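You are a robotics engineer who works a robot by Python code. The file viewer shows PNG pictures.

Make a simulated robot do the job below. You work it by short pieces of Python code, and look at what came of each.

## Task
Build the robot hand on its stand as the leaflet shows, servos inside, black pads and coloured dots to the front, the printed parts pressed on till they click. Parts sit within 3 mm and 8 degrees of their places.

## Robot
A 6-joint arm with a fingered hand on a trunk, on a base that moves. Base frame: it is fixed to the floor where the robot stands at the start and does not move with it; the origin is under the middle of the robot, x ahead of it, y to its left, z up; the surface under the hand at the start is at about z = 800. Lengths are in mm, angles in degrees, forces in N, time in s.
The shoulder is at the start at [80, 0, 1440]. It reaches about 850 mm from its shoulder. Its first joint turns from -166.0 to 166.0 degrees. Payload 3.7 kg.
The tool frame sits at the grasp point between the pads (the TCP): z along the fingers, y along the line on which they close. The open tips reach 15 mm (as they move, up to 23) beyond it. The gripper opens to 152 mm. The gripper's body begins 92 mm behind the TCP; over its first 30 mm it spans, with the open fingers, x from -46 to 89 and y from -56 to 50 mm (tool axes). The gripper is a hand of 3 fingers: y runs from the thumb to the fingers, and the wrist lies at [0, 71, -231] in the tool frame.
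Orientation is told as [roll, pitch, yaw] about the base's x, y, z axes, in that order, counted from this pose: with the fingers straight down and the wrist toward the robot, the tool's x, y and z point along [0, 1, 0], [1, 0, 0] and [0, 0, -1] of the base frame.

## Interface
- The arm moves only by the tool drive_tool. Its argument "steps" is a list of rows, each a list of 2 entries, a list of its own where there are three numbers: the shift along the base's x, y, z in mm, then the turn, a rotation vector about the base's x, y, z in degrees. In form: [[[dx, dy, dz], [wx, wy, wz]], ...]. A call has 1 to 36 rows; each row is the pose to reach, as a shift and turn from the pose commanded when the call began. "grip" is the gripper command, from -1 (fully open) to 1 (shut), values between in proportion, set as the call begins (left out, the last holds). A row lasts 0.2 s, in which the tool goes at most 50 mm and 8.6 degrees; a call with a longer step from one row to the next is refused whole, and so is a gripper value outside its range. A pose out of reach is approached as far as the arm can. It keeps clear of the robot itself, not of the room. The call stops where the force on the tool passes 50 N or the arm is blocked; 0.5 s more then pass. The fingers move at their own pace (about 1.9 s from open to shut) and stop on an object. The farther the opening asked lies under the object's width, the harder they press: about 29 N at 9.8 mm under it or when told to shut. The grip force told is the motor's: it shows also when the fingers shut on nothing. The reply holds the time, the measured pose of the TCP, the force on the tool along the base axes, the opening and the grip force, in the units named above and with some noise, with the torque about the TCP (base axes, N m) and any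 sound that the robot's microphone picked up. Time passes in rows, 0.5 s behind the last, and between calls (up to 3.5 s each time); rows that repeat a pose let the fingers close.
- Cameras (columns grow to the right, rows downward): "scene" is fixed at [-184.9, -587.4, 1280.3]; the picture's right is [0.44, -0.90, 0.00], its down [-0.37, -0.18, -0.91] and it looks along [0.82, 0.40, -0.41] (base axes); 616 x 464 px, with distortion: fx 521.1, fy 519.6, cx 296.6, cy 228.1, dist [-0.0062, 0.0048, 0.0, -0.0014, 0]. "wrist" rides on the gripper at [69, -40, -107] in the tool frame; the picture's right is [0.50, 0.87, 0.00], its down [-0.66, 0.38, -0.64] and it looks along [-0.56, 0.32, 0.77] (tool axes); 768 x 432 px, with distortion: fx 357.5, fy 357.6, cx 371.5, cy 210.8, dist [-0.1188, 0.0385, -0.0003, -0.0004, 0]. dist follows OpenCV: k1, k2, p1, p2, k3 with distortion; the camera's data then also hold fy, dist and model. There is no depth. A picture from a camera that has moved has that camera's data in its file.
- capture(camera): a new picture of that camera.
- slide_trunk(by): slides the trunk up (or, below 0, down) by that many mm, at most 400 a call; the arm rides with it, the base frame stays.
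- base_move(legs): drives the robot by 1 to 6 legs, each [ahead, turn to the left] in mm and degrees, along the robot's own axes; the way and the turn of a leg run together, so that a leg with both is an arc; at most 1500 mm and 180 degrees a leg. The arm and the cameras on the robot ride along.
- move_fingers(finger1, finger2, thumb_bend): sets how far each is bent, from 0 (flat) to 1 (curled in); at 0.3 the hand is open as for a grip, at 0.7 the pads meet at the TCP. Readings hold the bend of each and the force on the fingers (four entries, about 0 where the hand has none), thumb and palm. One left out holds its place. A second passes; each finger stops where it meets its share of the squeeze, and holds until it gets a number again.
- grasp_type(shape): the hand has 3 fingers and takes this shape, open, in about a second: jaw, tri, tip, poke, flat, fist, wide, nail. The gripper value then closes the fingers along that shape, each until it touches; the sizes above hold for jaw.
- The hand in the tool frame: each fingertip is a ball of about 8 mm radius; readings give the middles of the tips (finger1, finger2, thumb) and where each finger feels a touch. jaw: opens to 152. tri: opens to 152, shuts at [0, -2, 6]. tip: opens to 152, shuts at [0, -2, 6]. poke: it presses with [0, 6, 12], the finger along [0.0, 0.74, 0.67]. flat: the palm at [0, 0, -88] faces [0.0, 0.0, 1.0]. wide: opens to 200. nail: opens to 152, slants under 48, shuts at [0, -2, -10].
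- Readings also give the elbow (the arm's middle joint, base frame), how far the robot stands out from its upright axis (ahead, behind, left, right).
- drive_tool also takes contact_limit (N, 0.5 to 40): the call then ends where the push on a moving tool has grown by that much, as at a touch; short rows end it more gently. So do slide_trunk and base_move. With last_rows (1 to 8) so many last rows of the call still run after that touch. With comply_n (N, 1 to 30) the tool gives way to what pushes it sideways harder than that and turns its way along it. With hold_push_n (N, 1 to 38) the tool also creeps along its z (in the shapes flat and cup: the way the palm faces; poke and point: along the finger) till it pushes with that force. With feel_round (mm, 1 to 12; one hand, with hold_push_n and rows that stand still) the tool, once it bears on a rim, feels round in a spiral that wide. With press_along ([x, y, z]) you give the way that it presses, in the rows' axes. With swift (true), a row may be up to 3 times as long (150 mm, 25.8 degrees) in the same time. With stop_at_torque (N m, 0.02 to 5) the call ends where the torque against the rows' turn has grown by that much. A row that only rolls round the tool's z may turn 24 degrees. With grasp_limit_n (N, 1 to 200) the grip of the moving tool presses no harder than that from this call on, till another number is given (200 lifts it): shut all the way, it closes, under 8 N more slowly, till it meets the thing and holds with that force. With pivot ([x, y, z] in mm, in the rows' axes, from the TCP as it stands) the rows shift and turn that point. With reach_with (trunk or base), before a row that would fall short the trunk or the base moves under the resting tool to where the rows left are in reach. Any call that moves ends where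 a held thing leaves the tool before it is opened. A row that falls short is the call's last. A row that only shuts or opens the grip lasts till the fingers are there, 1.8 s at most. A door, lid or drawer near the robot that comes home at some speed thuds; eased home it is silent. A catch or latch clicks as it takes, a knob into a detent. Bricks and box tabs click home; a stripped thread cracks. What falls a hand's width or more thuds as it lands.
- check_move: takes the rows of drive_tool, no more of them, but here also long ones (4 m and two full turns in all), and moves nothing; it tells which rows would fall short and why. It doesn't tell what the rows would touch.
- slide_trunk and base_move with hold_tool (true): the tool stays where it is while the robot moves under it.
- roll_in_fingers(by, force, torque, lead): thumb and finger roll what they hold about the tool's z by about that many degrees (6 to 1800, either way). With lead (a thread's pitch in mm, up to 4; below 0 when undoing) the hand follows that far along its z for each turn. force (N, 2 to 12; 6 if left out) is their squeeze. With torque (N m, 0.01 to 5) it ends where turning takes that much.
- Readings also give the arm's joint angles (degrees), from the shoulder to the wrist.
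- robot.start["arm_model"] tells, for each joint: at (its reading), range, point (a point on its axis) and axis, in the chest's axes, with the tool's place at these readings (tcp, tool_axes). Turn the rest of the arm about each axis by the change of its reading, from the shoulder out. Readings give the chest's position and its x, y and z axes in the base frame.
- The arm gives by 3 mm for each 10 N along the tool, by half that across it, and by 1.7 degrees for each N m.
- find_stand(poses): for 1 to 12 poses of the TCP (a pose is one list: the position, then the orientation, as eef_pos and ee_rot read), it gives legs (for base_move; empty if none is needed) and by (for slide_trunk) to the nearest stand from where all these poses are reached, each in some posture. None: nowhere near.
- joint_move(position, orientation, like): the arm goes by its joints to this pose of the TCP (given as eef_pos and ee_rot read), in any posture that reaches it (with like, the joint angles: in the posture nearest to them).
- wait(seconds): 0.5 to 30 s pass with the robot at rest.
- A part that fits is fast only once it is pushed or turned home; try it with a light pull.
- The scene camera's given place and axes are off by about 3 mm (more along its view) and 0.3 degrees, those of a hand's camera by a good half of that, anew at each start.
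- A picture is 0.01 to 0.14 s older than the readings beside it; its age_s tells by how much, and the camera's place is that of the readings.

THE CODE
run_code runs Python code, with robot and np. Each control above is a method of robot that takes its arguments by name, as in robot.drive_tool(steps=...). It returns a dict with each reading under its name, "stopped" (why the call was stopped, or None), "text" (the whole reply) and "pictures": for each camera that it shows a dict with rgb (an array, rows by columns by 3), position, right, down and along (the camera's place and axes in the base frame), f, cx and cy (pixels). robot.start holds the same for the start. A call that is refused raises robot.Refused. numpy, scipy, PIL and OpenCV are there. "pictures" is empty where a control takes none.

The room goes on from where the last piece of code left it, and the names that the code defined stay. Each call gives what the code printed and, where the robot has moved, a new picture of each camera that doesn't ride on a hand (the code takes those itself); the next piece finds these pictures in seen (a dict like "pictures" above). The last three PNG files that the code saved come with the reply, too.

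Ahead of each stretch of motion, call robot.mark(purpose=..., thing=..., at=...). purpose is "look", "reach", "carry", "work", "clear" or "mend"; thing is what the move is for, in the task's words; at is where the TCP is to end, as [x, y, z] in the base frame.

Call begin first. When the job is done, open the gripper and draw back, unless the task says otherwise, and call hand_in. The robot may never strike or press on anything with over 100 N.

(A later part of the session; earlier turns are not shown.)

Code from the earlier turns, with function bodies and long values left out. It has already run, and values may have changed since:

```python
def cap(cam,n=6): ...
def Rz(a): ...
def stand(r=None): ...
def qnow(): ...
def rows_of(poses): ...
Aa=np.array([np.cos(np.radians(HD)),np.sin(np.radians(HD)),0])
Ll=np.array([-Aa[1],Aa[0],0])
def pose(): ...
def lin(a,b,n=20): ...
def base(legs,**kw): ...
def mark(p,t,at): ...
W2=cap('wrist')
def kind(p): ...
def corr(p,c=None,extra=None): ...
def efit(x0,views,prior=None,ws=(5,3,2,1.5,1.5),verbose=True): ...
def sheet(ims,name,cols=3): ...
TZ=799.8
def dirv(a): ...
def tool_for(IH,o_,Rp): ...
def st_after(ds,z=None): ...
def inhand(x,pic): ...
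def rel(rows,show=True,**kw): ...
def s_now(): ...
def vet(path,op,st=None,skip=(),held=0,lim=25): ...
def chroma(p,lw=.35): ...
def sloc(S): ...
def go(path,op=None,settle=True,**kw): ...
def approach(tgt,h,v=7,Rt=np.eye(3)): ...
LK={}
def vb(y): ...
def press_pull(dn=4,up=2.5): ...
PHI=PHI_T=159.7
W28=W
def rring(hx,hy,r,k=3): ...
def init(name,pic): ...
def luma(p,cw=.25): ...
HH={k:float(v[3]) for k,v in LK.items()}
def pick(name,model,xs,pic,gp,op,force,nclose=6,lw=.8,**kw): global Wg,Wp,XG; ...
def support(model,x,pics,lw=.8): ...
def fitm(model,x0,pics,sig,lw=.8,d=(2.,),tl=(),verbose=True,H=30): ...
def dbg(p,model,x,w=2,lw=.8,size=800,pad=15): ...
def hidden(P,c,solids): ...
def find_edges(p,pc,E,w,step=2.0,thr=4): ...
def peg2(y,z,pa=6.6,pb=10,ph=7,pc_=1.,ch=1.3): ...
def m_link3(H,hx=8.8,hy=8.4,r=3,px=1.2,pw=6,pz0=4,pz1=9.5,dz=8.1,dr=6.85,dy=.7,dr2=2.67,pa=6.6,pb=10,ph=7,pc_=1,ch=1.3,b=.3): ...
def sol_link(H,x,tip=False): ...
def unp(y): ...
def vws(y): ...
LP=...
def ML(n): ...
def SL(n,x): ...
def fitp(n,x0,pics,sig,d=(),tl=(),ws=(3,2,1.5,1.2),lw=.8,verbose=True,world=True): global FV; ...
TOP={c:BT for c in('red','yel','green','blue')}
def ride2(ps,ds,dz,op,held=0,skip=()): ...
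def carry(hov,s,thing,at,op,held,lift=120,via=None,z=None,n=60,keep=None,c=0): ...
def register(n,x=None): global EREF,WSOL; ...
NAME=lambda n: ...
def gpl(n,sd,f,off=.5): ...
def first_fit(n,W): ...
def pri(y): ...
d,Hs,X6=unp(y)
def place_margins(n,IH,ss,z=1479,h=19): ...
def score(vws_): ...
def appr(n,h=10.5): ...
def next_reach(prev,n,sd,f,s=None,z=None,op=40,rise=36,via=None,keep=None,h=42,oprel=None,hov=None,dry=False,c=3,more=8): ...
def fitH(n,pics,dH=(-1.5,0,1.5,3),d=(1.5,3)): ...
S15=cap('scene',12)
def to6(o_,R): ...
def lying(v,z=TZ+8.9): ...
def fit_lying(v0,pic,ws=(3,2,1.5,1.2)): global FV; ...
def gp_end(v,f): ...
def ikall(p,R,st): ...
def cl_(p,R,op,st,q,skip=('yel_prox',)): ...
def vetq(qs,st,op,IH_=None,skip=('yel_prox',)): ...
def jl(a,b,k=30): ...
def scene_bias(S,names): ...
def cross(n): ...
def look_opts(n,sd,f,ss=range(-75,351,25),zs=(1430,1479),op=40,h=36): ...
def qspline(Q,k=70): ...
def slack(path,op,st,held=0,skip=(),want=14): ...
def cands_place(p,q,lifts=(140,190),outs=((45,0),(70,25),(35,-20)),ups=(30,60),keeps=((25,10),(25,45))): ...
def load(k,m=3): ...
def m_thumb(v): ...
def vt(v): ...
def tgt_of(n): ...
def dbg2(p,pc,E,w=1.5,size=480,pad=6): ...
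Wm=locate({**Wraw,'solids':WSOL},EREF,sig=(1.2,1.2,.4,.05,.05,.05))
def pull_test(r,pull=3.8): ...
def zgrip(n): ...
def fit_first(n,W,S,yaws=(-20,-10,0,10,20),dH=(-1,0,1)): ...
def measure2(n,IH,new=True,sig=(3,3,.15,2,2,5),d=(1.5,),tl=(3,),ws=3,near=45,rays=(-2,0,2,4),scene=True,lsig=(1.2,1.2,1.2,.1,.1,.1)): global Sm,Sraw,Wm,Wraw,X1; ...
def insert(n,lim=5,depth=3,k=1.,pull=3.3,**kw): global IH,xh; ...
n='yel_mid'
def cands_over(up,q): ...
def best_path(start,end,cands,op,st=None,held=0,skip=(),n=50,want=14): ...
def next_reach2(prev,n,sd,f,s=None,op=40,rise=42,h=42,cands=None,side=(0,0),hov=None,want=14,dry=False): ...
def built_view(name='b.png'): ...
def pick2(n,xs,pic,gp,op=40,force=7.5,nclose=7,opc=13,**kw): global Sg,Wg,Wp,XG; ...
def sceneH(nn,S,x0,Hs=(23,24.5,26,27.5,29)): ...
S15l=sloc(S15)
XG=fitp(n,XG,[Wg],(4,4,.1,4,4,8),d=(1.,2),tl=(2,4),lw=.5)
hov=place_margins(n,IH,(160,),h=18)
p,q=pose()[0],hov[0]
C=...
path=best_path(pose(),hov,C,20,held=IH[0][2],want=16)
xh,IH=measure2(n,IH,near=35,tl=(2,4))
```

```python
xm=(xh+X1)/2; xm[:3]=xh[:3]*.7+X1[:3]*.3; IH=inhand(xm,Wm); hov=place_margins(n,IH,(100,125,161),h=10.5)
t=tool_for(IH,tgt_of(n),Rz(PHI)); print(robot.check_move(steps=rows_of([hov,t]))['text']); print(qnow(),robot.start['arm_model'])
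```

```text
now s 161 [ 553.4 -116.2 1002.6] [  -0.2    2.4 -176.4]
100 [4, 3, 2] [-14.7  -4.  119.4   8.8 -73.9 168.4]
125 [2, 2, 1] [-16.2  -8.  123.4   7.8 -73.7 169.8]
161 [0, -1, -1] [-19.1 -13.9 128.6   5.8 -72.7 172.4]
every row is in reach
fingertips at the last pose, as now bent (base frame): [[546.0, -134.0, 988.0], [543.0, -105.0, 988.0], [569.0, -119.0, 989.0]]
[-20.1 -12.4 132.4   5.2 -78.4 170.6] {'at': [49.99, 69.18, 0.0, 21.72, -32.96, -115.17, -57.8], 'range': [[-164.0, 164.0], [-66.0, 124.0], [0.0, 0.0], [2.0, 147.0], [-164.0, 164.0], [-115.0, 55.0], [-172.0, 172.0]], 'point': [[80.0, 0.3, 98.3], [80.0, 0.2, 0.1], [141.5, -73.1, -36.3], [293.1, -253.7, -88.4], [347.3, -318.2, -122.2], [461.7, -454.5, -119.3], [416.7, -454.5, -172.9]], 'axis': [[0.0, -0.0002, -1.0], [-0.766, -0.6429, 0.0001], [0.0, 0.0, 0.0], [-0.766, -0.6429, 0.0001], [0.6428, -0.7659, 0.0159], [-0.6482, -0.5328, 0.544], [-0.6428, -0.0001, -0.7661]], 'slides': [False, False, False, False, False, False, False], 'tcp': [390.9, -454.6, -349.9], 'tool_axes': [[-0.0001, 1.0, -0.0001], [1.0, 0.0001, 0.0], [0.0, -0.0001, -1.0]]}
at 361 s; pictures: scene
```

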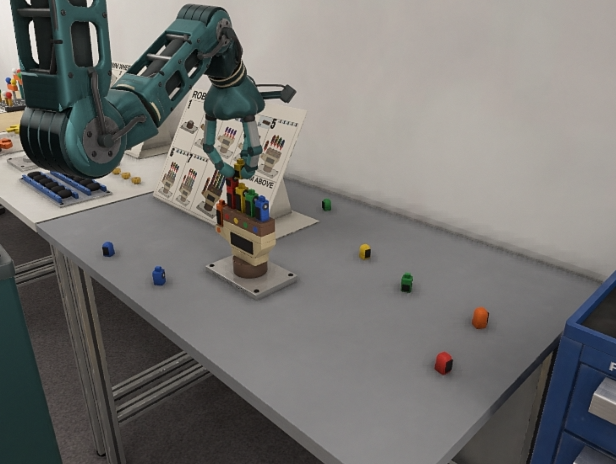

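```python
PHI_T=PHI+1; r=approach(tgt_of(n),10.5); PHI_T=PHI; print(r['stopped'],r['force'],qnow())
xh,IH=measure2(n,IH,near=35,tl=(2,))
```

```text
None [-0.2, 0.2, 0.9] [-18.2 -13.  131.3   6.8 -76.5 171.3]
fit [(494, 0.32)]
 cam shift [-0.38  0.8  -0.98 -0.    0.05  0.22]
 wrist only [ 553.4 -119.2  983.9   -0.8    0.3  161.3] [-0.5 -1.7 11.4]
 along ray [(0.3, 80, 19), (0.0, 79, 19), (-0.1, 78, 20), (-0.9, 72, 18)]
 both       [ 553.4 -119.2  983.9   -0.8    0.4  161.2]
 off target [-0.6 -1.7 11.4] yaw 1.5 in hand [ 1.8  0.3 19.3]
at 362 s; pictures: scene, fit.png
```

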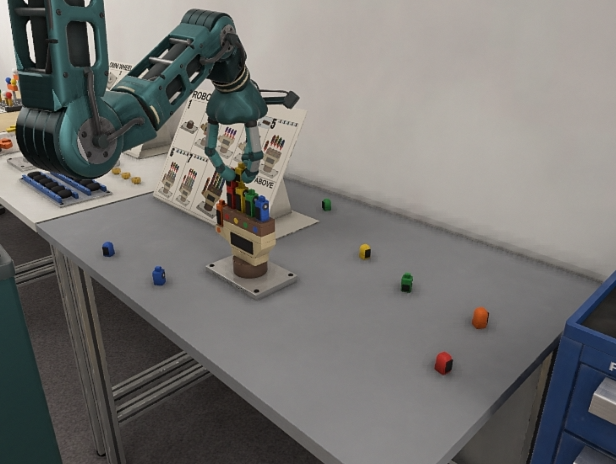

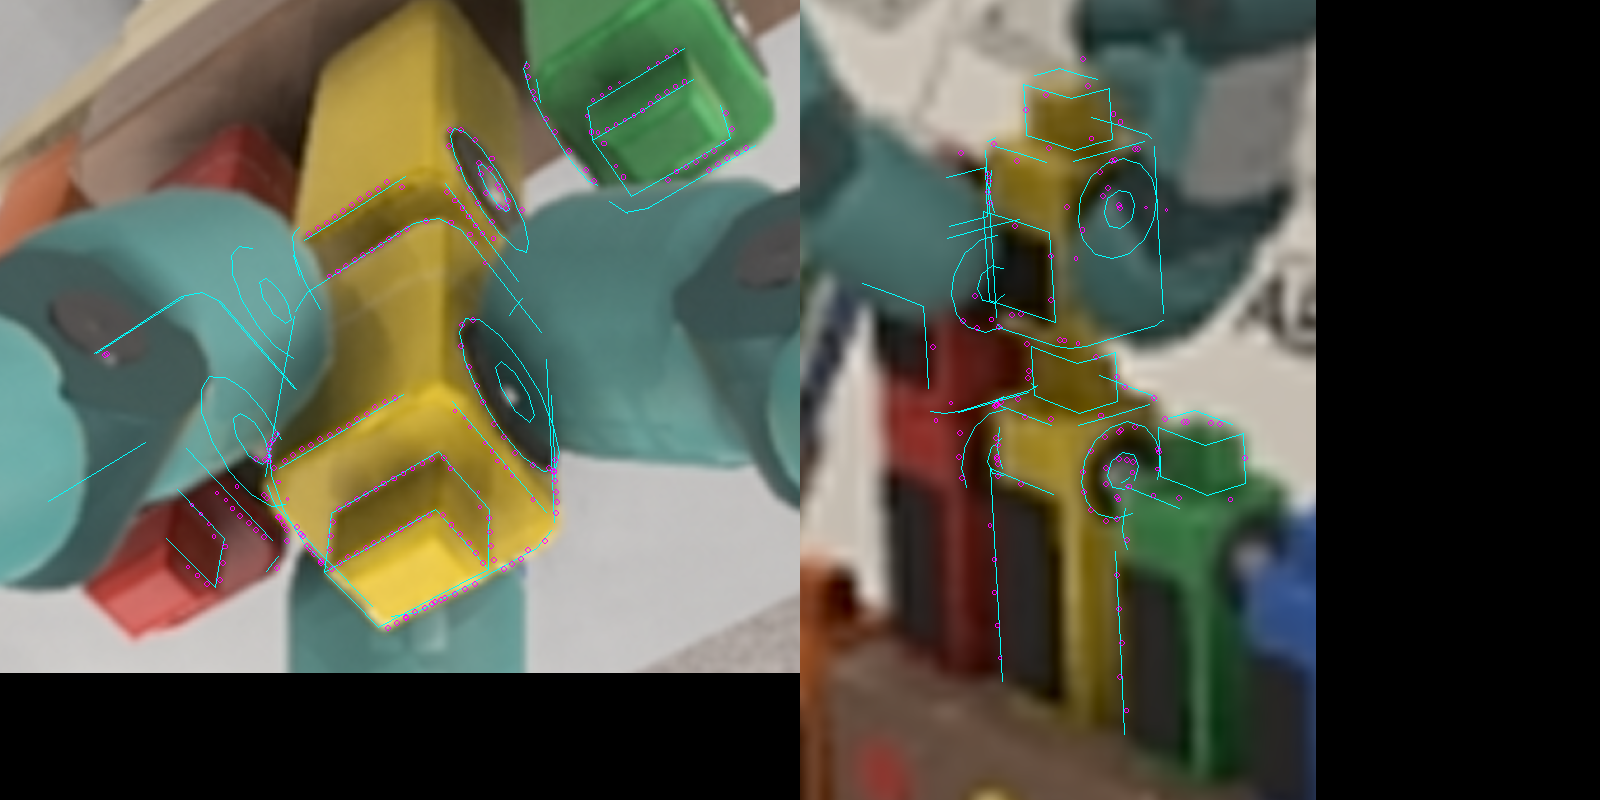

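```python
xh[5]=PHI; print(insert(n,k=.85,near=35))
```

```text
t 364.9 pos [553.4, -118.0, 992.4] rot [-0.2, 2.3, -175.8] F [0.4, -0.6, 1.7] T [-0.01, 0.0, 0.01] w 19.7 gf 7.2 ff [7.3, 6.8, 0.1, 0.0, 4.6, 0.0] stop stopped in row 11: the force on the tool changed by as much as was asked; the commanded pose now lies on the row's line, as far along as the tool got
   >> ['touch: [[8.9, 5.9, 4.8], [-8.9, 7.8, 5.5], [-0.6, -10.5, 4.9]]', "joints allow a turn about the tool's z of: [0.0, -80.0]", 'heard: snap', "stopped in row 11: the force on the tool changed by as much as was asked; the commanded pose now lies on the row's line, as far along as the tool got"]
below rim by -0.2
t 366.8 pos [551.9, -118.2, 991.9] rot [-0.1, 2.5, -175.8] F [-0.1, -0.3, -3.9] T [0.0, 0.0, 0.0] w 19.2 gf 7.7 ff [6.5, 5.9, 0.0, 0.0, 3.7, 0.1] stop None
   >> ['mean force: [0.15, 0.08, -2.68]', 'touch: [[8.3, 6.7, 5.2], [-8.4, 7.3, 5.1], [-1.0, -10.1, 5.2]]', "joints allow a turn about the tool's z of: [0.0, -80.0]"]
pull force -2.68 rose -0.5
fit [(493, 0.33)]
 cam shift [ 1.25  0.89 -1.45 -0.03  0.2   0.03]
 wrist only [ 554.5 -118.1  974.6    1.6    1.5  161.6] [ 0.5 -0.7  2. ]
 along ray [(-0.0, 84, 15), (-0.1, 84, 15), (-2.2, 74, 19), (-2.4, 72, 20)]
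 both       [ 553.8 -116.9  972.2    1.4    0.9  162. ]
 off target [-0.2  0.6 -0.4] yaw 2.3 in hand [ 0.8  0.5 19.8]
True
at 367 s; pictures: scene, fit.png
```

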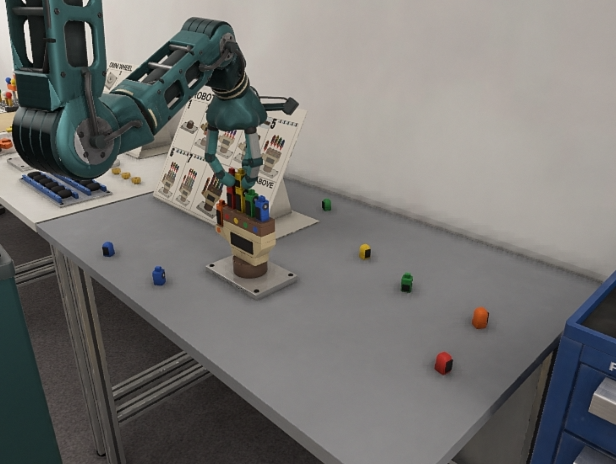

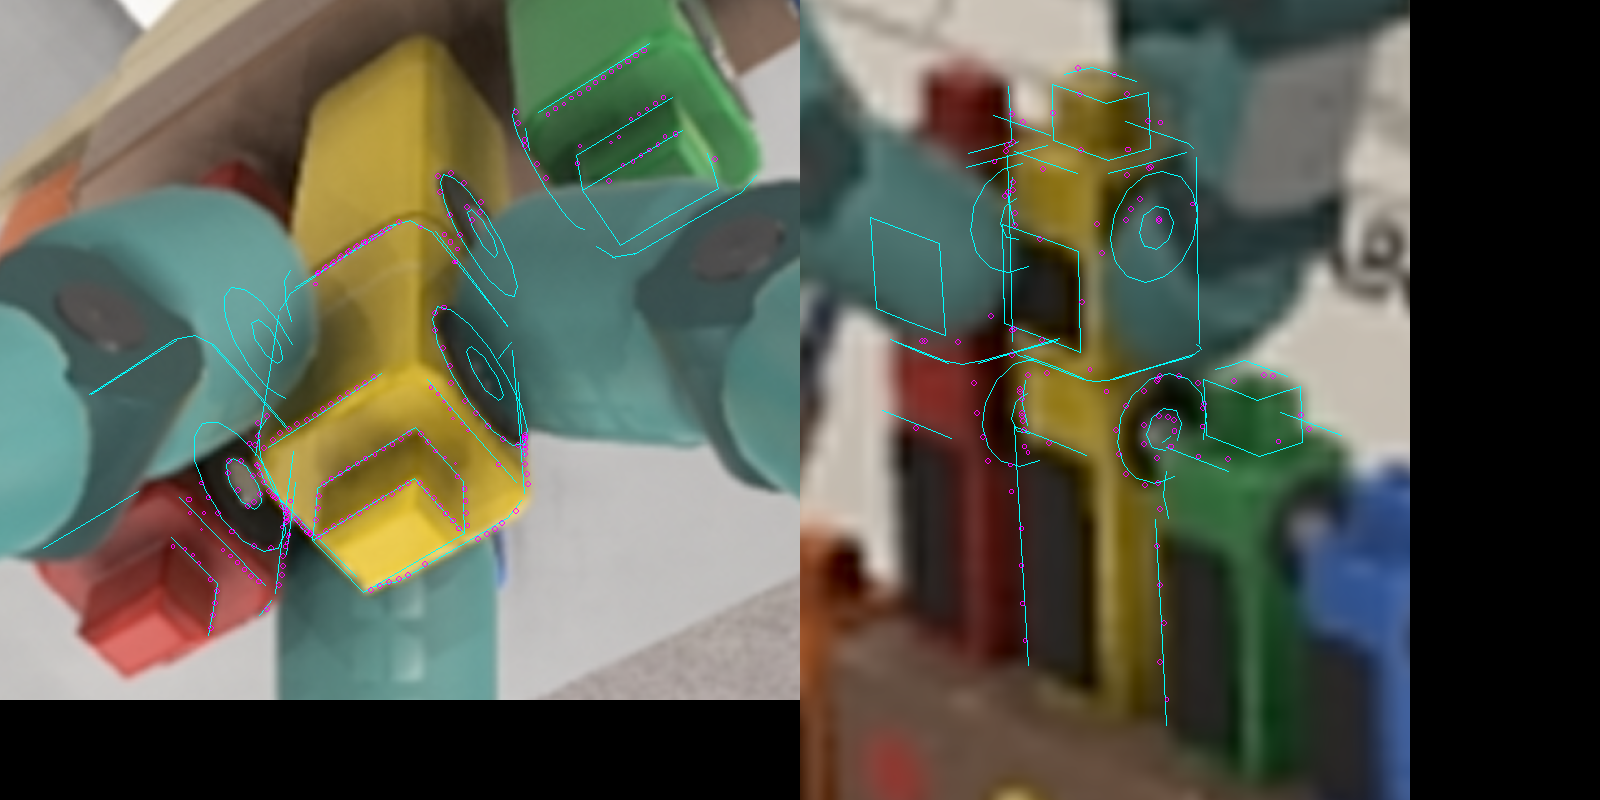

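```python
r=rel([[0,0,.8]]*3); f=r['mean force'][2]; print(f); assert f<-3.3 and 'pop' not in r['text']
register(n); prev=n; n='green_mid'; LK[n]=(623.4,-408,187,25.5)
def cands_over(up,q):
    return [([up+[0,0,m]+Aa*a+Ll*l,q+[0,0,max(22,b*(up[2]-q[2]))]+(up-q)*[c,c,0]],(0,0)) for m in(2,10) for a,l in((-35,-20),(0,-40),(30,-45)) for b,c in((.6,.3),(.9,.35))]
W=next_reach2(prev,n,'A','f1',s=228,op=39,rise=33,cands=cands_over,want=12,h=40); S=cap('scene',12); xs=fit_first(n,W,S,yaws=(-8,0,8),dH=(0,))
```

```text
t 367.9 pos [552.0, -118.2, 992.3] rot [-0.2, 2.5, -175.8] F [-0.2, -0.3, -4.7] T [0.03, 0.01, 0.0] w 18.8 gf 7.6 ff [6.5, 6.3, 0.1, 0.1, 3.4, 0.0] stop None
   >> ['mean force: [-0.18, 0.18, -5.28]', 'touch: [[9.0, 5.5, 5.6], [-8.5, 7.6, 5.5], [-1.5, -9.3, 6.8]]', "joints allow a turn about the tool's z of: [0.0, -80.0]"]
-5.28
best (np.float64(2.3), 9, 3, ('built', 13, 21), 8) [array([ 539., -156., 1027.]), array([ 559., -302.,  959.])] (0, 0) ok: 12 of 12
vet: joint margin 2, largest joint step 3, {'built': 15}
ride {'green_mid': 15}
t 369.8 pos [552.0, -117.9, 1027.1] rot [-0.1, 2.4, -175.8] F [1.0, 0.1, 0.3] T [-0.02, -0.01, 0.01] w 39.1 gf 0.0 ff [0.1, 0.0, 0.0, 0.1, 0.0, 0.0] stop None
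   >> ["joints allow a turn about the tool's z of: [0.0, -70.0]"]
t 372.5 pos [563.3, -381.3, 858.2] rot [-0.2, 0.3, -143.4] F [-1.3, -0.1, -1.1] T [0.03, -0.03, -0.01] w 39.1 gf 0.1 ff [0.0, 0.1, 0.0, 0.0, 0.1, 0.1] stop None
   >> ["joints allow a turn about the tool's z of: [70.0, -70.0]"]
t 374.1 pos [625.2, -409.7, 859.5] rot [-0.5, 0.2, -142.9] F [1.1, -0.2, -0.1] T [-0.01, -0.01, -0.01] w 39.1 gf 0.0 ff [0.1, 0.1, 0.0, 0.0, 0.0, 0.0] stop None
stand [ 258.8 -101.9  -23.7 1477.7] [257.8, -100.6, -23.9] [570.0, 268.0, 304.0, 304.0]
[([188.0, 185.0], [92.0, 35.0]), ([188.0, 186.0], [92.0, 35.0]), ([188.0, 197.0], [97.0, 33.0])]
[(25.5, [97.0, 35.0])]
fit [(149, 0.29), (42, 0.15)]
H 25.7 [[ 623.3 -406.2  187.6]
 [ 621.8 -408.3  187.4]]
at 374 s; pictures: scene, a.png
```

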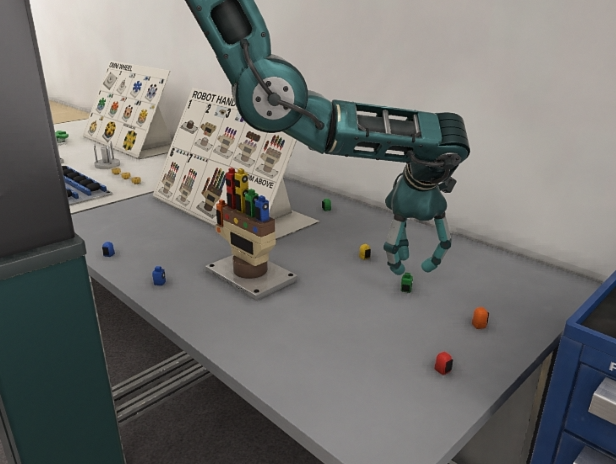

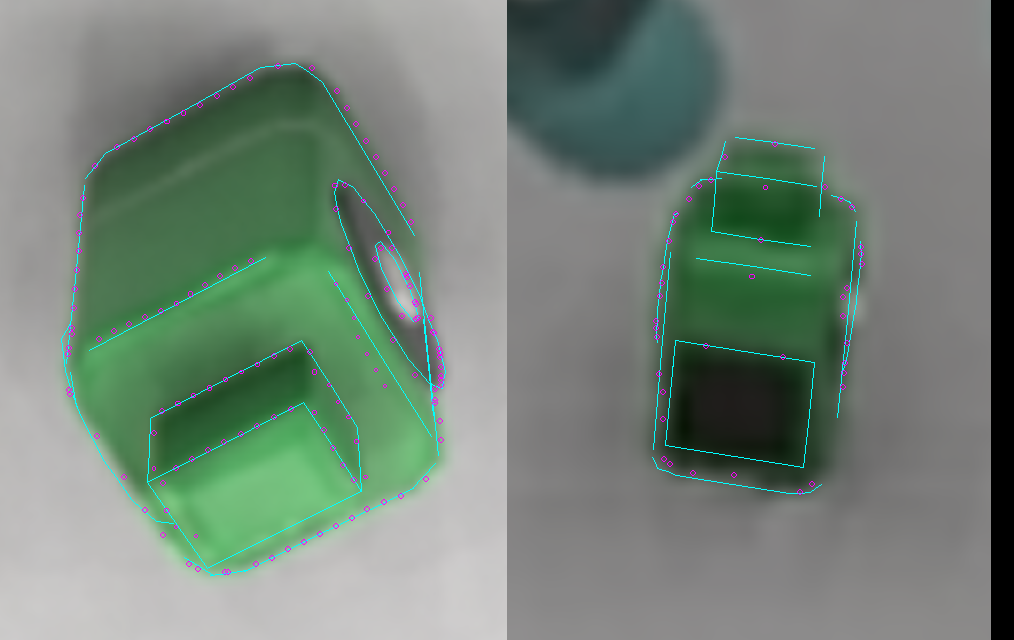

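```python
HH[n]=25.5
IH=pick2(n,xs,W,gpl(n,'A','f1',.7),op=39)
hov=place_margins(n,IH,(-65,-50,-30),h=18)
LK['blue_mid']=(454.6,7,13,25.6); look_opts('blue_mid','A','t',range(-95,-20,10),zs=(1479,))
```

```text
vet: joint margin 26, largest joint step 3, {'table': 5}
 scores [105, 104, 97, 67, 64, 63] [ 623.9 -407.9  799.8   -0.    -0.   186.7]
shift [  0.2  -0.5 -18.3]
t 378.7 pos [622.5, -407.2, 819.3] rot [0.0, -0.3, -143.4] F [0.6, -0.4, 0.7] T [-0.03, 0.01, 0.02] w 18.7 gf 7.4 ff [7.5, 6.2, 0.1, 0.0, 5.3, 0.1] stop None
   >> ['mean force: [0.08, -0.21, 0.03]', 'touch: [[10.4, 5.8, 6.0], [-9.0, 8.3, 6.5], [-0.5, -9.1, 5.5]]', "joints allow a turn about the tool's z of: [70.0, -30.0]"]
[[15.4, 9.3, 6.1], [-15.7, 7.9, 5.2], [0.0, -14.9, 5.4]] [0.65, 0.66, 0.65]
 scores [51, 50, 47, 45, 45, 44] [ 622.7 -406.8  799.8    3.3   -0.6  189.9]
held [-0.2  0.5 20.5]
now s 229 [ 546.1 -142.  1006.3] [   2.3   -2.8 -173.6]
-65 [16, 15, 14] [ -7.3  25.7  79.   12.6 -69.6 155.8]
-50 [16, 15, 14] [ -7.5  23.   83.4  12.3 -71.2 156.5]
-30 [15, 14, 13] [ -7.9  19.6  88.9  11.9 -73.2 157.3]
blue_mid A t 103 250
            -95     -85     -75     -65     -55     -45     -35     -25   
1479 pick     .       .      8/50b  15/50b  21/50b  20/50b  20/50b  19/50b
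1479 place  12      14      12      11       9       7       6       5
at 379 s; pictures: scene, pick.png
```

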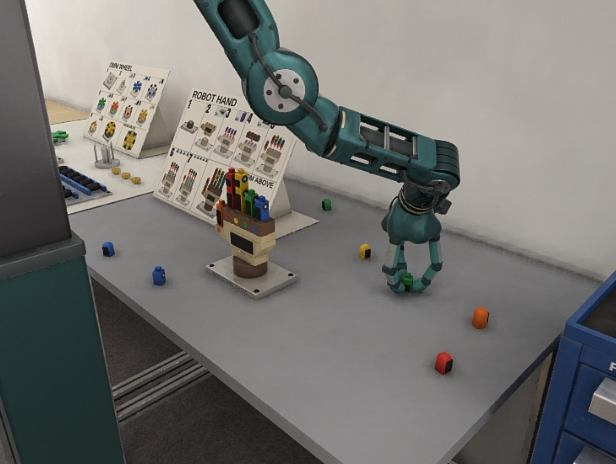

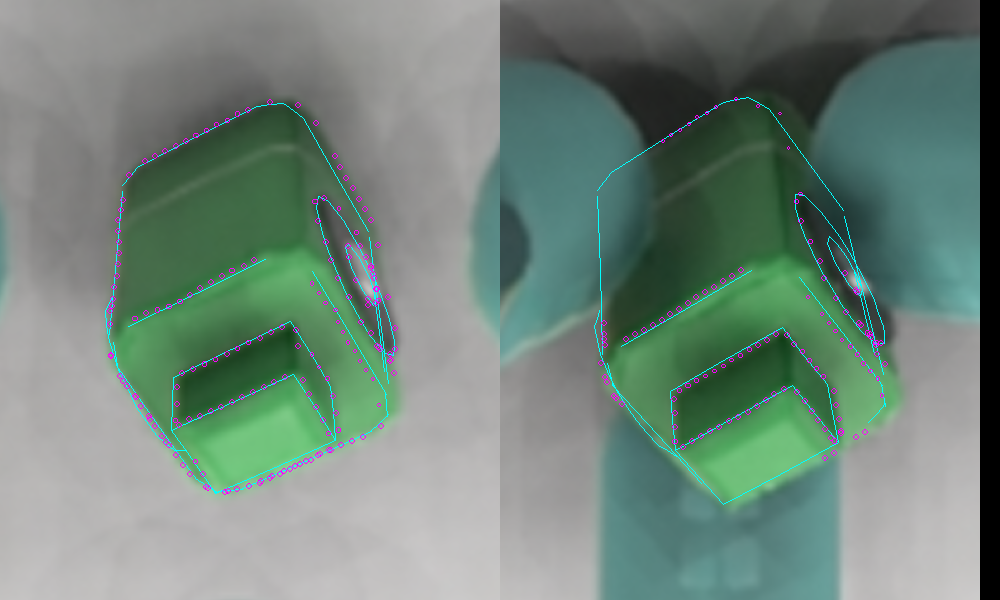

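```python
def calib(nn,views,free,zb=1.2,base=None):
    base=dict(base or LP); cps=[chroma(p,.8) for p,_ in views]; pcs=[corr(p) for p,_ in views]; k=len(free); P0_=np.array([base[f] for f in free]+[HH[nn]])
    def vw(y):
        d={**base,**dict(zip(free,y[:k]))}; M=np.array([[*e] for e in (m_tip3 if 'tip' in nn else m_link3)(y[k],**d)],float); out=[]
        for cp,pc,v,(p,_) in zip(cps,pcs,y[k+1:].reshape(-1,3),views):
            z=TZ+(zb if kind(p)=='wrist' else 0); E=M@Rz(v[2]).T; E[:,:2]+=[v[0],v[1],z]; out.append(({**cp,'solids':sol_link(y[k],[v[0],v[1],z,0,0,v[2]],'tip' in nn)},pc,E))
        return out
    y=efit(np.r_[P0_,np.array([[x[0],x[1],x[5]] for _,x in views]).ravel()],vw,lambda y:np.r_[(y[:k+1]-P0_)/1.,(y[k+3::3]-y[k+3])/3],ws=(3,2.5,2,1.5,1.2))
    print(dict(zip(free+['H'],y[:k+1].round(2))),y[k+1:].reshape(-1,3)); sheet([dbg2(*v,size=520,pad=8) for v in vw(y)],'a.png',4); return y
x_=np.array([623.5,-407.5,TZ,0,0,187.3])
y=calib(n,[(Wp,x_),(W,xs),(W2,X6[4]),(W28,X6[5])],['hx','hy','r','dy','pa','pb','ph'])
```

```text
fit [(184, 0.29), (154, 0.32), (109, 0.19), (75, 0.2)]
{'hx': np.float64(9.07), 'hy': np.float64(9.24), 'r': np.float64(3.67), 'dy': np.float64(-0.23), 'pa': np.float64(7.06), 'pb': np.float64(9.63), 'ph': np.float64(7.51), 'H': np.float64(24.96)} [[ 624.4 -408.4  187. ]
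 [ 623.5 -406.5  187.3]
 [ 623.8 -409.3  186.6]
 [ 623.5 -409.2  186.4]]
at 379 s; pictures: none, as the robot has not moved
```

```python
LP.update(hx=9.0,hy=9.0,r=3.3,dy=.35,pa=6.7,pb=9.8,ph=7.2); HH[n]=25.3
XG=fitp(n,np.r_[XG[:3],1,0,XG[5]],[Wg],(4,4,.1,2,2,8),d=(1.,2),tl=(2,)); IH=inhand(XG,Wg); hov=tool_for(IH,tgt_of(n)+[0,0,18],Rz(PHI))
def carry2(n,hov,s,lift,cands,want=16,nn=50):
    p,R=pose(); ds=s-s_now(); up=(p+[0,0,lift],R); assert ride2(up,ds,0,20,held=IH[0][2])>12
    st2=st_after(ds); p2=up[0]+dirv(stand()[2])*ds; best_path((p2,R),hov,cands(p2,hov[0]),20,st=st2,held=IH[0][2],want=want,n=nn)
    mark('carry',NAME(n),hov[0]-[0,0,18]); go(lin((p,R),up),settle=False,v=32); base([[ds,0]])
    path=best_path(pose(),hov,cands(pose()[0],hov[0]),20,held=IH[0][2],want=want,n=nn); vet(path,20,held=IH[0][2]); go(path,w=7.5)
carry2(n,hov,-60,70,lambda p,q:[([q+Aa*a+Ll*l+[0,0,u]],(0,20)) for a,l in((-30,-45),(-50,-50),(-20,-70)) for u in(5,15)])
xh,IH=measure2(n,IH,near=35,tl=(2,4))
```

```text
scores [51, 48, 46, 46, 46, 45] [ 622.9 -408.4  799.9    0.6   -0.8  193.1]
ride {}
best (np.float64(12.1), -2, 2, ('built', 48, -3), 7) [array([ 503., -174., 1011.])] (0, 20) ok: 0 of 6
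Traceback (most recent call last):
  File "code195", line 8, in <module>
    carry2(n,hov,-60,70,lambda p,q:[([q+Aa*a+Ll*l+[0,0,u]],(0,20)) for a,l in((-30,-45),(-50,-50),(-20,-70)) for u in(5,15)])
    ~~~~~~^^^^^^^^^^^^^^^^^^^^^^^^^^^^^^^^^^^^^^^^^^^^^^^^^^^^^^^^^^^^^^^^^^^^^^^^^^^^^^^^^^^^^^^^^^^^^^^^^^^^^^^^^^^^^^^^^^^
  File "code195", line 5, in carry2
    st2=st_after(ds); p2=up[0]+dirv(stand()[2])*ds; best_path((p2,R),hov,cands(p2,hov[0]),20,st=st2,held=IH[0][2],want=want,n=nn)
                                                    ~~~~~~~~~^^^^^^^^^^^^^^^^^^^^^^^^^^^^^^^^^^^^^^^^^^^^^^^^^^^^^^^^^^^^^^^^^^^^
  File "code184", line 9, in best_path
    assert out[0][0]<500; return out[0][1]
           ^^^^^^^^^^^^^
AssertionError
at 379 s; pictures: none, as the robot has not moved
```

```python
hov=tool_for(IH,tgt_of(n)+[0,0,20]-Ll*5,Rz(PHI))
carry2(n,hov,-60,70,lambda p,q:[([q+Aa*a+Ll*l+[0,0,u]],(0,20)) for a,l in((-30,-45),(-50,-50),(-20,-70)) for u in(5,15)])
xh,IH=measure2(n,IH,near=35,tl=(2,4))
```

```text
ride {}
best (np.float64(12.6), 3, 2, ('built', 48, 2), 6) [array([ 501., -178., 1013.])] (0, 20) ok: 6 of 6
t 380.2 pos [622.0, -407.2, 888.2] rot [0.0, -0.3, -143.3] F [-0.4, 0.2, -0.3] T [0.03, 0.01, 0.05] w 18.6 gf 7.3 ff [7.8, 6.4, 0.0, 0.0, 5.4, 0.1] stop None
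   >> ['touch: [[10.5, 6.5, 6.5], [-9.4, 8.0, 6.2], [0.8, -9.0, 5.0]]', "joints allow a turn about the tool's z of: [70.0, -270.0]"]
t 382.8 pos [358.9, -292.7, 887.2] rot [0.0, -0.3, -143.4] F [-0.3, 0.1, -0.2] T [0.0, 0.01, 0.01] w 17.8 gf 7.5 ff [7.3, 5.7, 0.1, 0.0, 5.1, 0.0] stop None
   >> ['touch: [[10.3, 5.2, 6.5], [-8.5, 7.8, 5.7], [-0.4, -9.5, 5.6]]']
stand [  -3.7   13.6  -23.7 1478.2] [-3.6, 16.4, -23.6] [566.0, 268.0, 304.0, 304.0]
best (np.float64(12.5), 3, 2, ('built', 48, 2), 7) [array([ 501., -178., 1013.])] (0, 20) ok: 6 of 6
vet: joint margin 13, largest joint step 2, {'built': 2}
t 385.5 pos [544.5, -144.5, 1009.4] rot [0.1, -1.4, -176.4] F [0.0, -0.5, -0.1] T [-0.02, 0.04, 0.01] w 18.9 gf 7.5 ff [7.5, 5.8, 0.1, 0.1, 4.5, 0.1] stop None
   >> ['touch: [[9.7, 5.9, 5.5], [-9.0, 7.9, 6.6], [0.1, -8.9, 4.6]]', "joints allow a turn about the tool's z of: [10.0, -130.0]"]
fit [(498, 0.31)]
 cam shift [ 0.1   0.56 -1.8  -0.05  0.1   0.11]
 wrist only [ 543.5 -144.1  989.1   -1.2    0.   161.6] [-1.1 -1.3 21.2]
 along ray [(2.7, 58, 21), (1.7, 54, 14), (-0.2, 49, 10), (-1.8, 41, 6)]
 both       [ 544.4 -145.   991.7   -0.     0.7  161.1]
 off target [-0.3 -2.2 23.9] yaw 1.4 in hand [ 2.4  0.6 17.6]
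at 386 s; pictures: scene, fit.png
```

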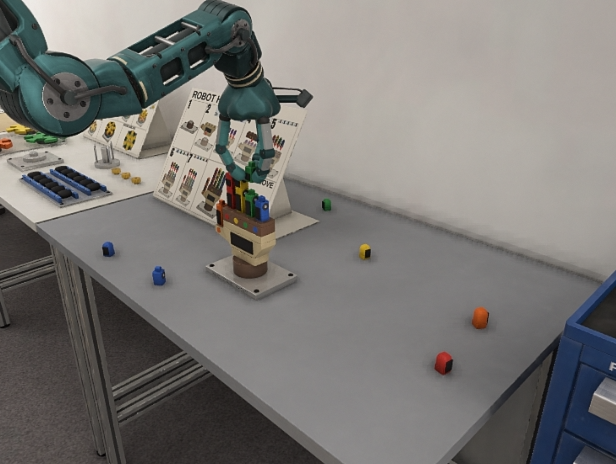

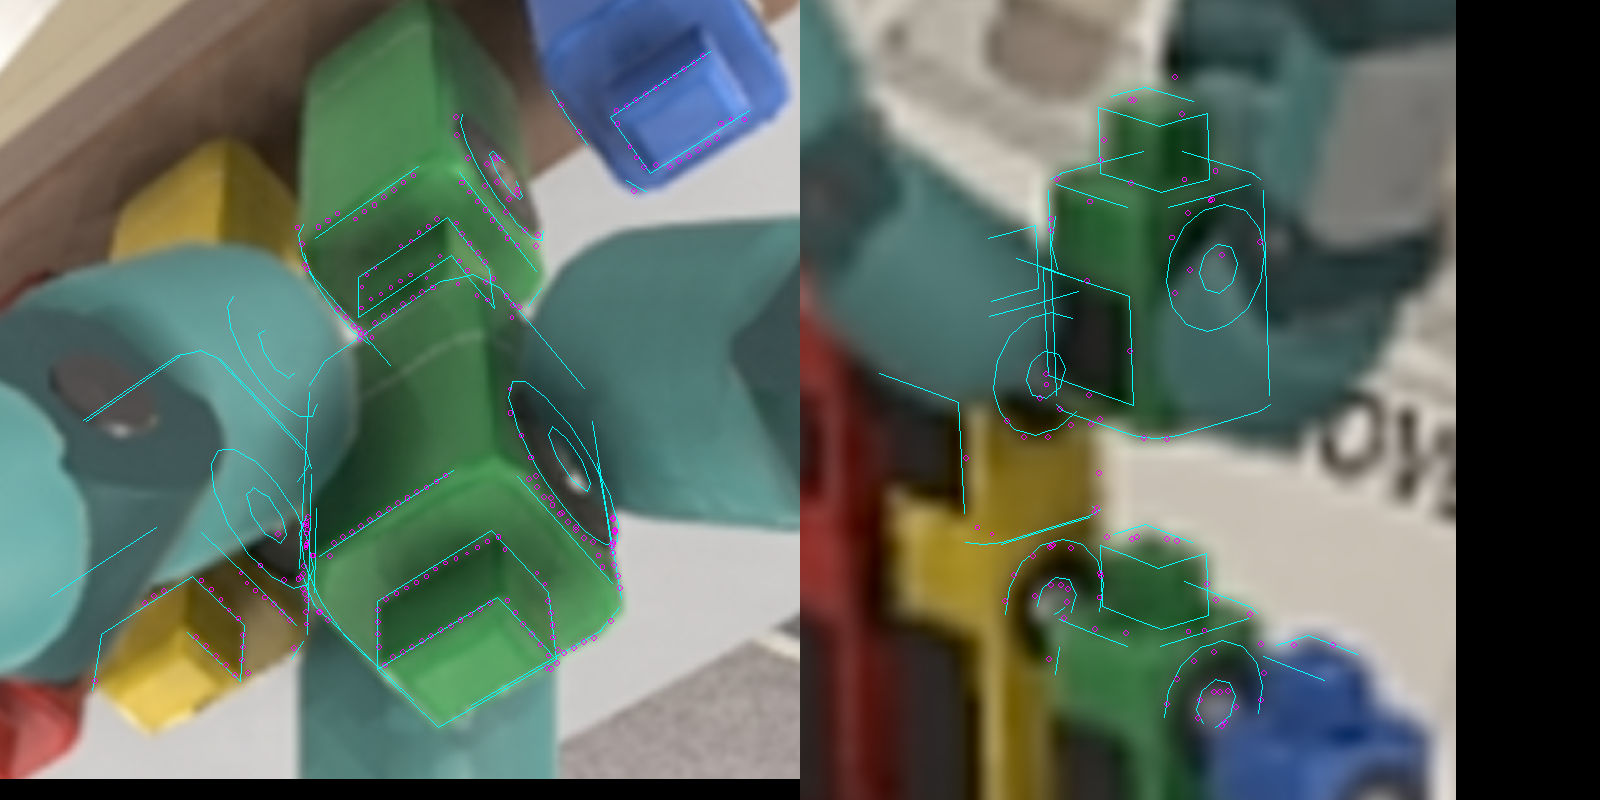

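```python
TOP['green']-=.4; appr(n); xh,IH=measure2(n,IH,near=35,tl=(2,))
```

```text
vet: joint margin 11, largest joint step 1, {'built': -3}
None [-0.3, 0.1, -0.1]
fit [(504, 0.39)]
 cam shift [ 0.64  1.36 -1.07 -0.07  0.03  0.  ]
 wrist only [ 545.1 -144.4  976.6   -0.     0.4  158.9] [ 0.4 -1.6  9.2]
 along ray [(0.7, 67, 11), (-0.1, 65, 13), (-0.2, 65, 13), (-2.3, 56, 6)]
 both       [ 545.  -144.4  976.5   -0.1    0.4  159. ]
 off target [ 0.3 -1.6  9. ] yaw -0.7 in hand [ 2.6  0.5 17.7]
at 387 s; pictures: scene, fit.png
```

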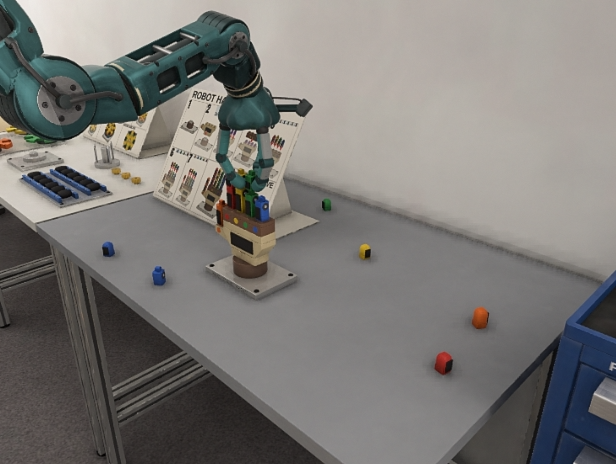

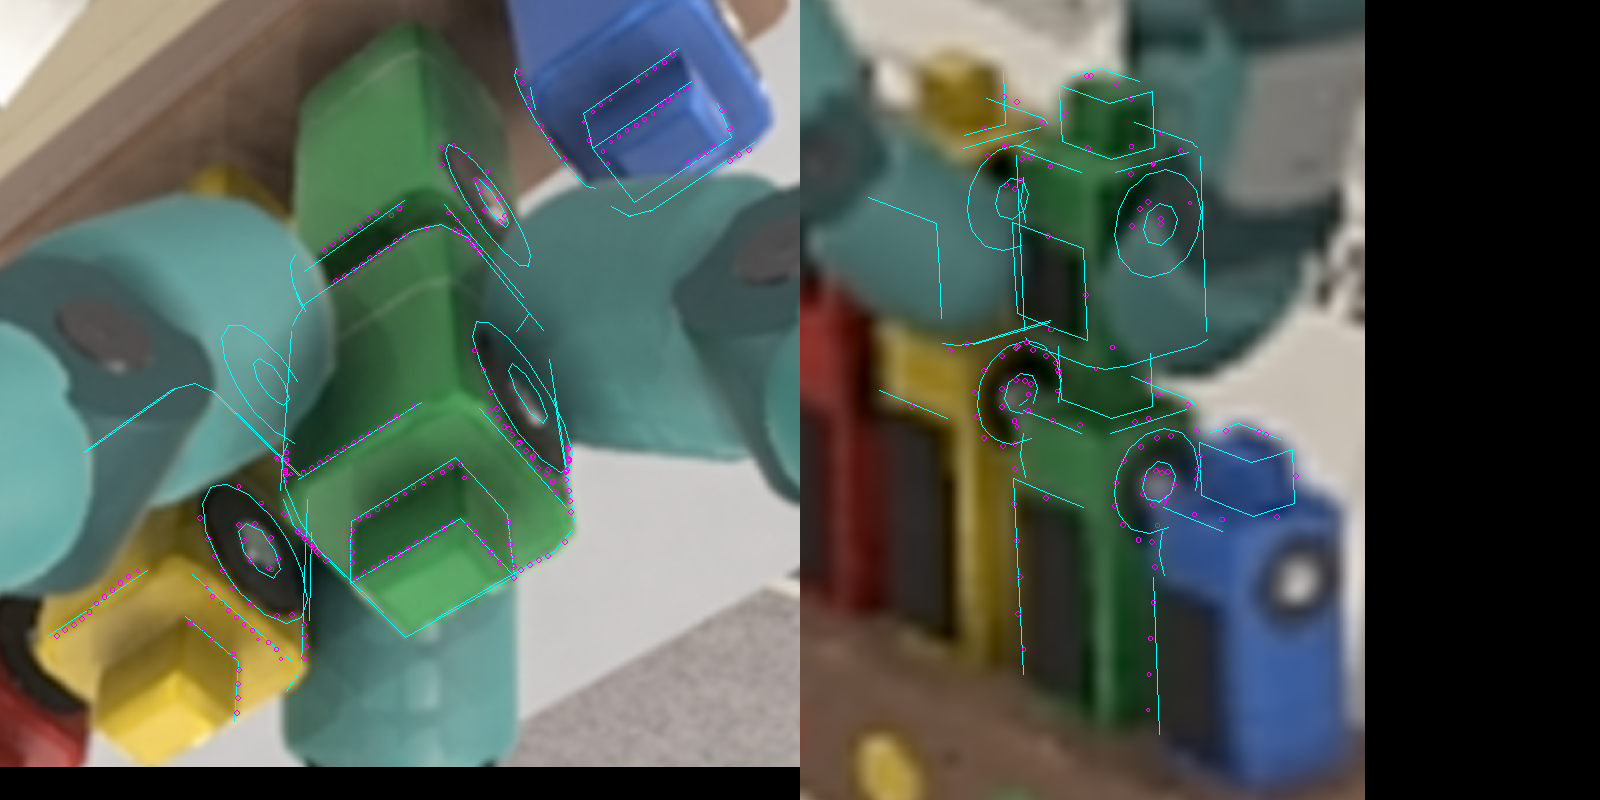

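```python
def pull_test(r,pull=4.2):
    F0=r['force'][2]; f,r=press_pull(max(1,(9-F0)/2.6),(F0+pull)/2.3+.2)
    if f>-3.3 and 'pop' not in r['text'] and f<1.5:
        r=rel([[0,0,min(2,(f+4.5)/2.6)]]*3); f=r['mean force'][2]; print('pull force',f)
    return f<-2.5 and 'pop' not in r['text']
print(insert(n,k=.85,near=35,pull=4))
```

```text
t 389.5 pos [544.5, -142.8, 985.7] rot [0.1, -0.5, -178.2] F [0.4, 0.3, 4.1] T [0.03, 0.0, 0.02] w 17.8 gf 7.2 ff [8.0, 6.9, 0.0, 0.1, 4.7, 0.0] stop None
   >> ['touch: [[8.9, 6.3, 6.3], [-10.1, 7.4, 3.9], [0.0, -10.1, 6.3]]', "joints allow a turn about the tool's z of: [10.0, -110.0]", 'heard: snap']
below rim by 0.2
t 391.4 pos [545.8, -142.8, 986.8] rot [0.2, -0.6, -178.3] F [0.3, 1.6, -1.7] T [0.02, 0.0, 0.0] w 17.5 gf 7.3 ff [7.1, 6.7, 0.1, 0.0, 4.0, 0.0] stop None
   >> ['mean force: [0.08, -0.2, -0.7]', 'touch: [[9.0, 6.0, 5.9], [-9.9, 8.3, 6.3], [-0.7, -7.6, 6.2]]', "joints allow a turn about the tool's z of: [10.0, -120.0]"]
pull force -0.7 rose 1.1
t 392.5 pos [545.9, -142.8, 987.2] rot [0.2, -0.6, -178.3] F [-0.9, -0.9, -3.8] T [0.01, 0.0, 0.01] w 17.2 gf 7.9 ff [7.1, 6.8, 0.1, 0.0, 3.6, 0.1] stop None
   >> ['mean force: [-0.57, -0.25, -3.78]', 'touch: [[8.7, 6.2, 5.1], [-9.9, 7.2, 5.2], [0.3, -8.4, 6.1]]', "joints allow a turn about the tool's z of: [10.0, -120.0]"]
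pull force -3.78
fit [(503, 0.41)]
 cam shift [-1.36  0.84 -1.73 -0.11 -0.02 -0.05]
 wrist only [ 544.8 -143.   968.7    0.9    0.2  158.4] [ 0.1 -0.2  1.3]
 along ray [(0.1, 66, 13), (0.0, 66, 13), (-0.2, 66, 14), (-0.7, 64, 11)]
 both       [ 544.7 -142.9  968.5    0.7    0.1  158.8]
 off target [ 0.  -0.2  1. ] yaw -0.9 in hand [ 2.4  0.3 17.8]
True
at 392 s; pictures: scene, fit.png
```

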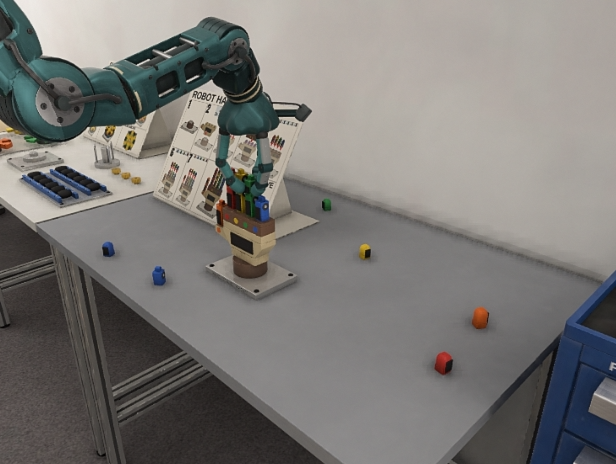

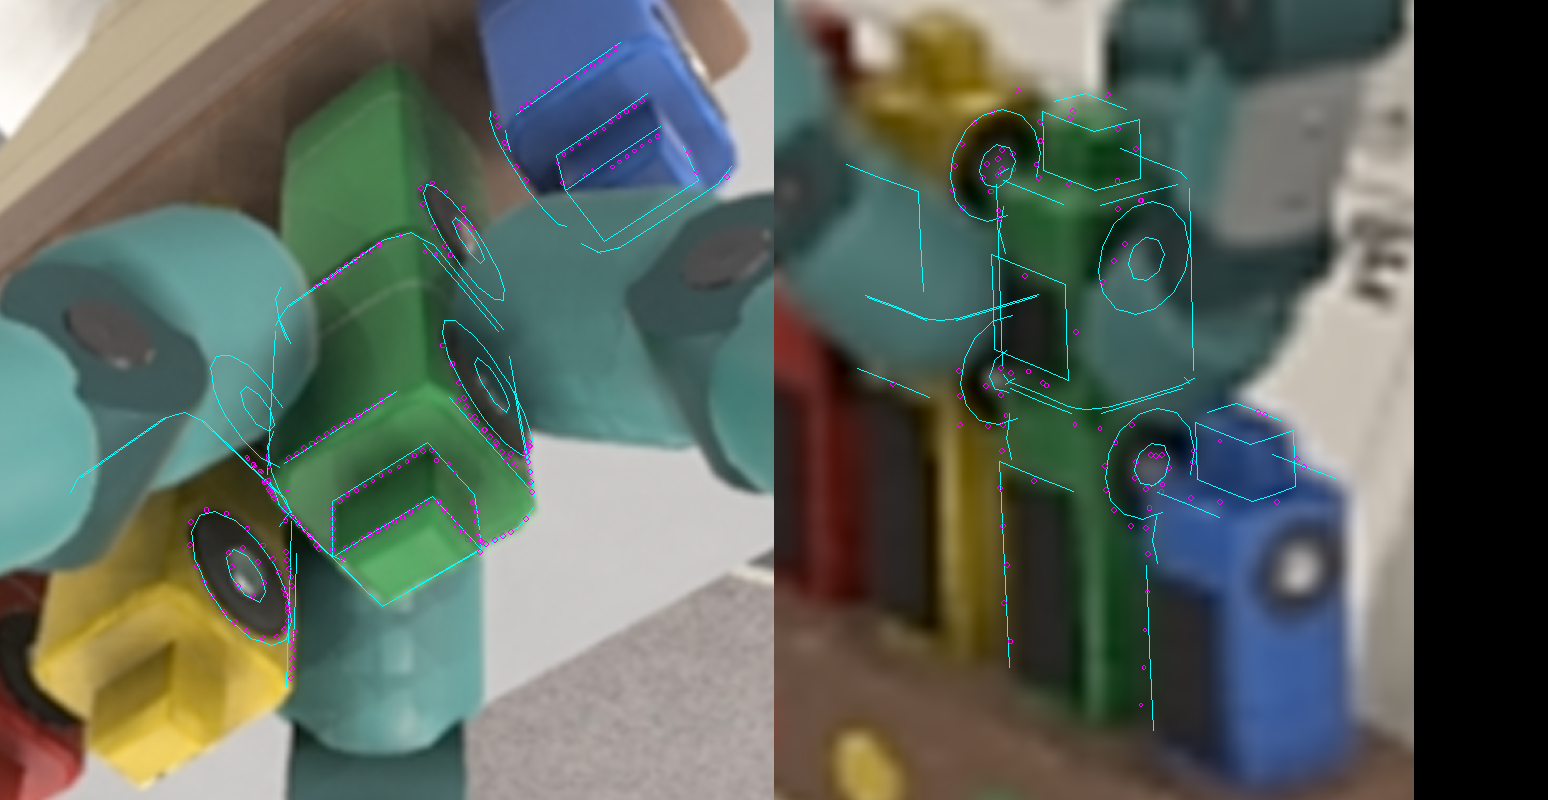

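```python
def next_reach2(prev,n,sd,f,s=None,op=40,rise=42,h=42,cands=None,side=(0,0),hov=None,want=14,dry=False,zr=-1.,oprel=None,nn=50):
    ds=0 if s is None else s-s_now()
    if hov is None: g=gpl(n,sd,f)(np.r_[LK[n][:2],TZ,0,0,LK[n][2]]); hov=(g[0]+[0,0,h],g[1])
    pre=(hov[0]-dirv(stand()[2])*ds,hov[1]); p,R=pose(); sv=Aa*side[0]+Ll*side[1]; up=p+[0,0,rise]+sv; q=pre[0]
    C=cands(up,q) if cands else [([up+[0,0,m]+(q-up)*[a,a,0],q+[0,0,max(22,b*(up[2]-q[2]))]+(up-q)*[c,c,0]],(0,0)) for m,a in((4,.08),(14,.05)) for b,c in((.5,.25),(.8,.3),(1,.3))]
    path=best_path((up,R),pre,C,op,want=want,n=nn); vet(path,op)
    if ds: assert ride2(pre,ds,0,op)>10
    if dry: return
    mark('clear',NAME(prev),up); r=rel([[*sv[:2],zr]]*2+[[*sv[:2],0]]+[[*sv[:2],v*rise] for v in(.1,.32,.66,1)],op=oprel or op); assert not r['stopped']
    mark('reach',NAME(n),hov[0]); go(path,op=op,settle=not ds,w=8)
    if ds: base([[ds,0]])
    return cap('wrist',3)
register(n); prev=n; n='blue_mid'
cf=lambda up,q:[([up+[0,0,m]+Aa*a+Ll*l,q+[0,0,max(22,b*(up[2]-q[2]))]+(up-q)*[c,c,0]],(0,0)) for m in(4,12) for a,l in((-45,5),(-65,20),(-35,25)) for b,c in((.5,.2),(.8,.25))]
W=next_reach2(prev,n,'A','t',op=39,rise=37,cands=cf,want=14,h=40,zr=-.5); S=cap('scene',12); xs=fit_first(n,W,S,yaws=(-10,0,10),dH=(0,))
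```

```text
best (np.float64(11.3), 0, 2, ('built', 4, 3), 13) [array([ 491., -100., 1027.]), array([477., -30., 991.])] (0, 0) ok: 10 of 12
vet: joint margin 11, largest joint step 2, {'built': 2, 'blue_mid': 18}
t 395.4 pos [546.5, -142.9, 1026.9] rot [0.2, -0.5, -178.3] F [-0.8, -0.1, 0.2] T [0.01, -0.01, 0.02] w 38.8 gf 0.1 ff [0.1, 0.1, 0.0, 0.0, 0.0, 0.1] stop None
   >> ["joints allow a turn about the tool's z of: [10.0, -90.0]"]
t 399.3 pos [452.6, 6.7, 858.8] rot [0.1, -0.4, -76.8] F [-0.4, -0.5, 0.2] T [-0.01, -0.01, 0.02] w 38.8 gf 0.1 ff [0.0, 0.0, 0.0, 0.0, 0.1, 0.1] stop None
   >> ["joints allow a turn about the tool's z of: [90.0, -250.0]"]
[([14.0, 11.0], [96.0, 42.0]), ([14.0, 12.0], [96.0, 41.0]), ([17.0, 15.0], [86.0, 41.0])]
[(25.6, [96.0, 41.0])]
fit [(188, 0.3), (50, 0.27)]
H 26.8 [[454.5   5.4  14.5]
 [450.7   4.   14.3]]
at 399 s; pictures: scene, a.png
```

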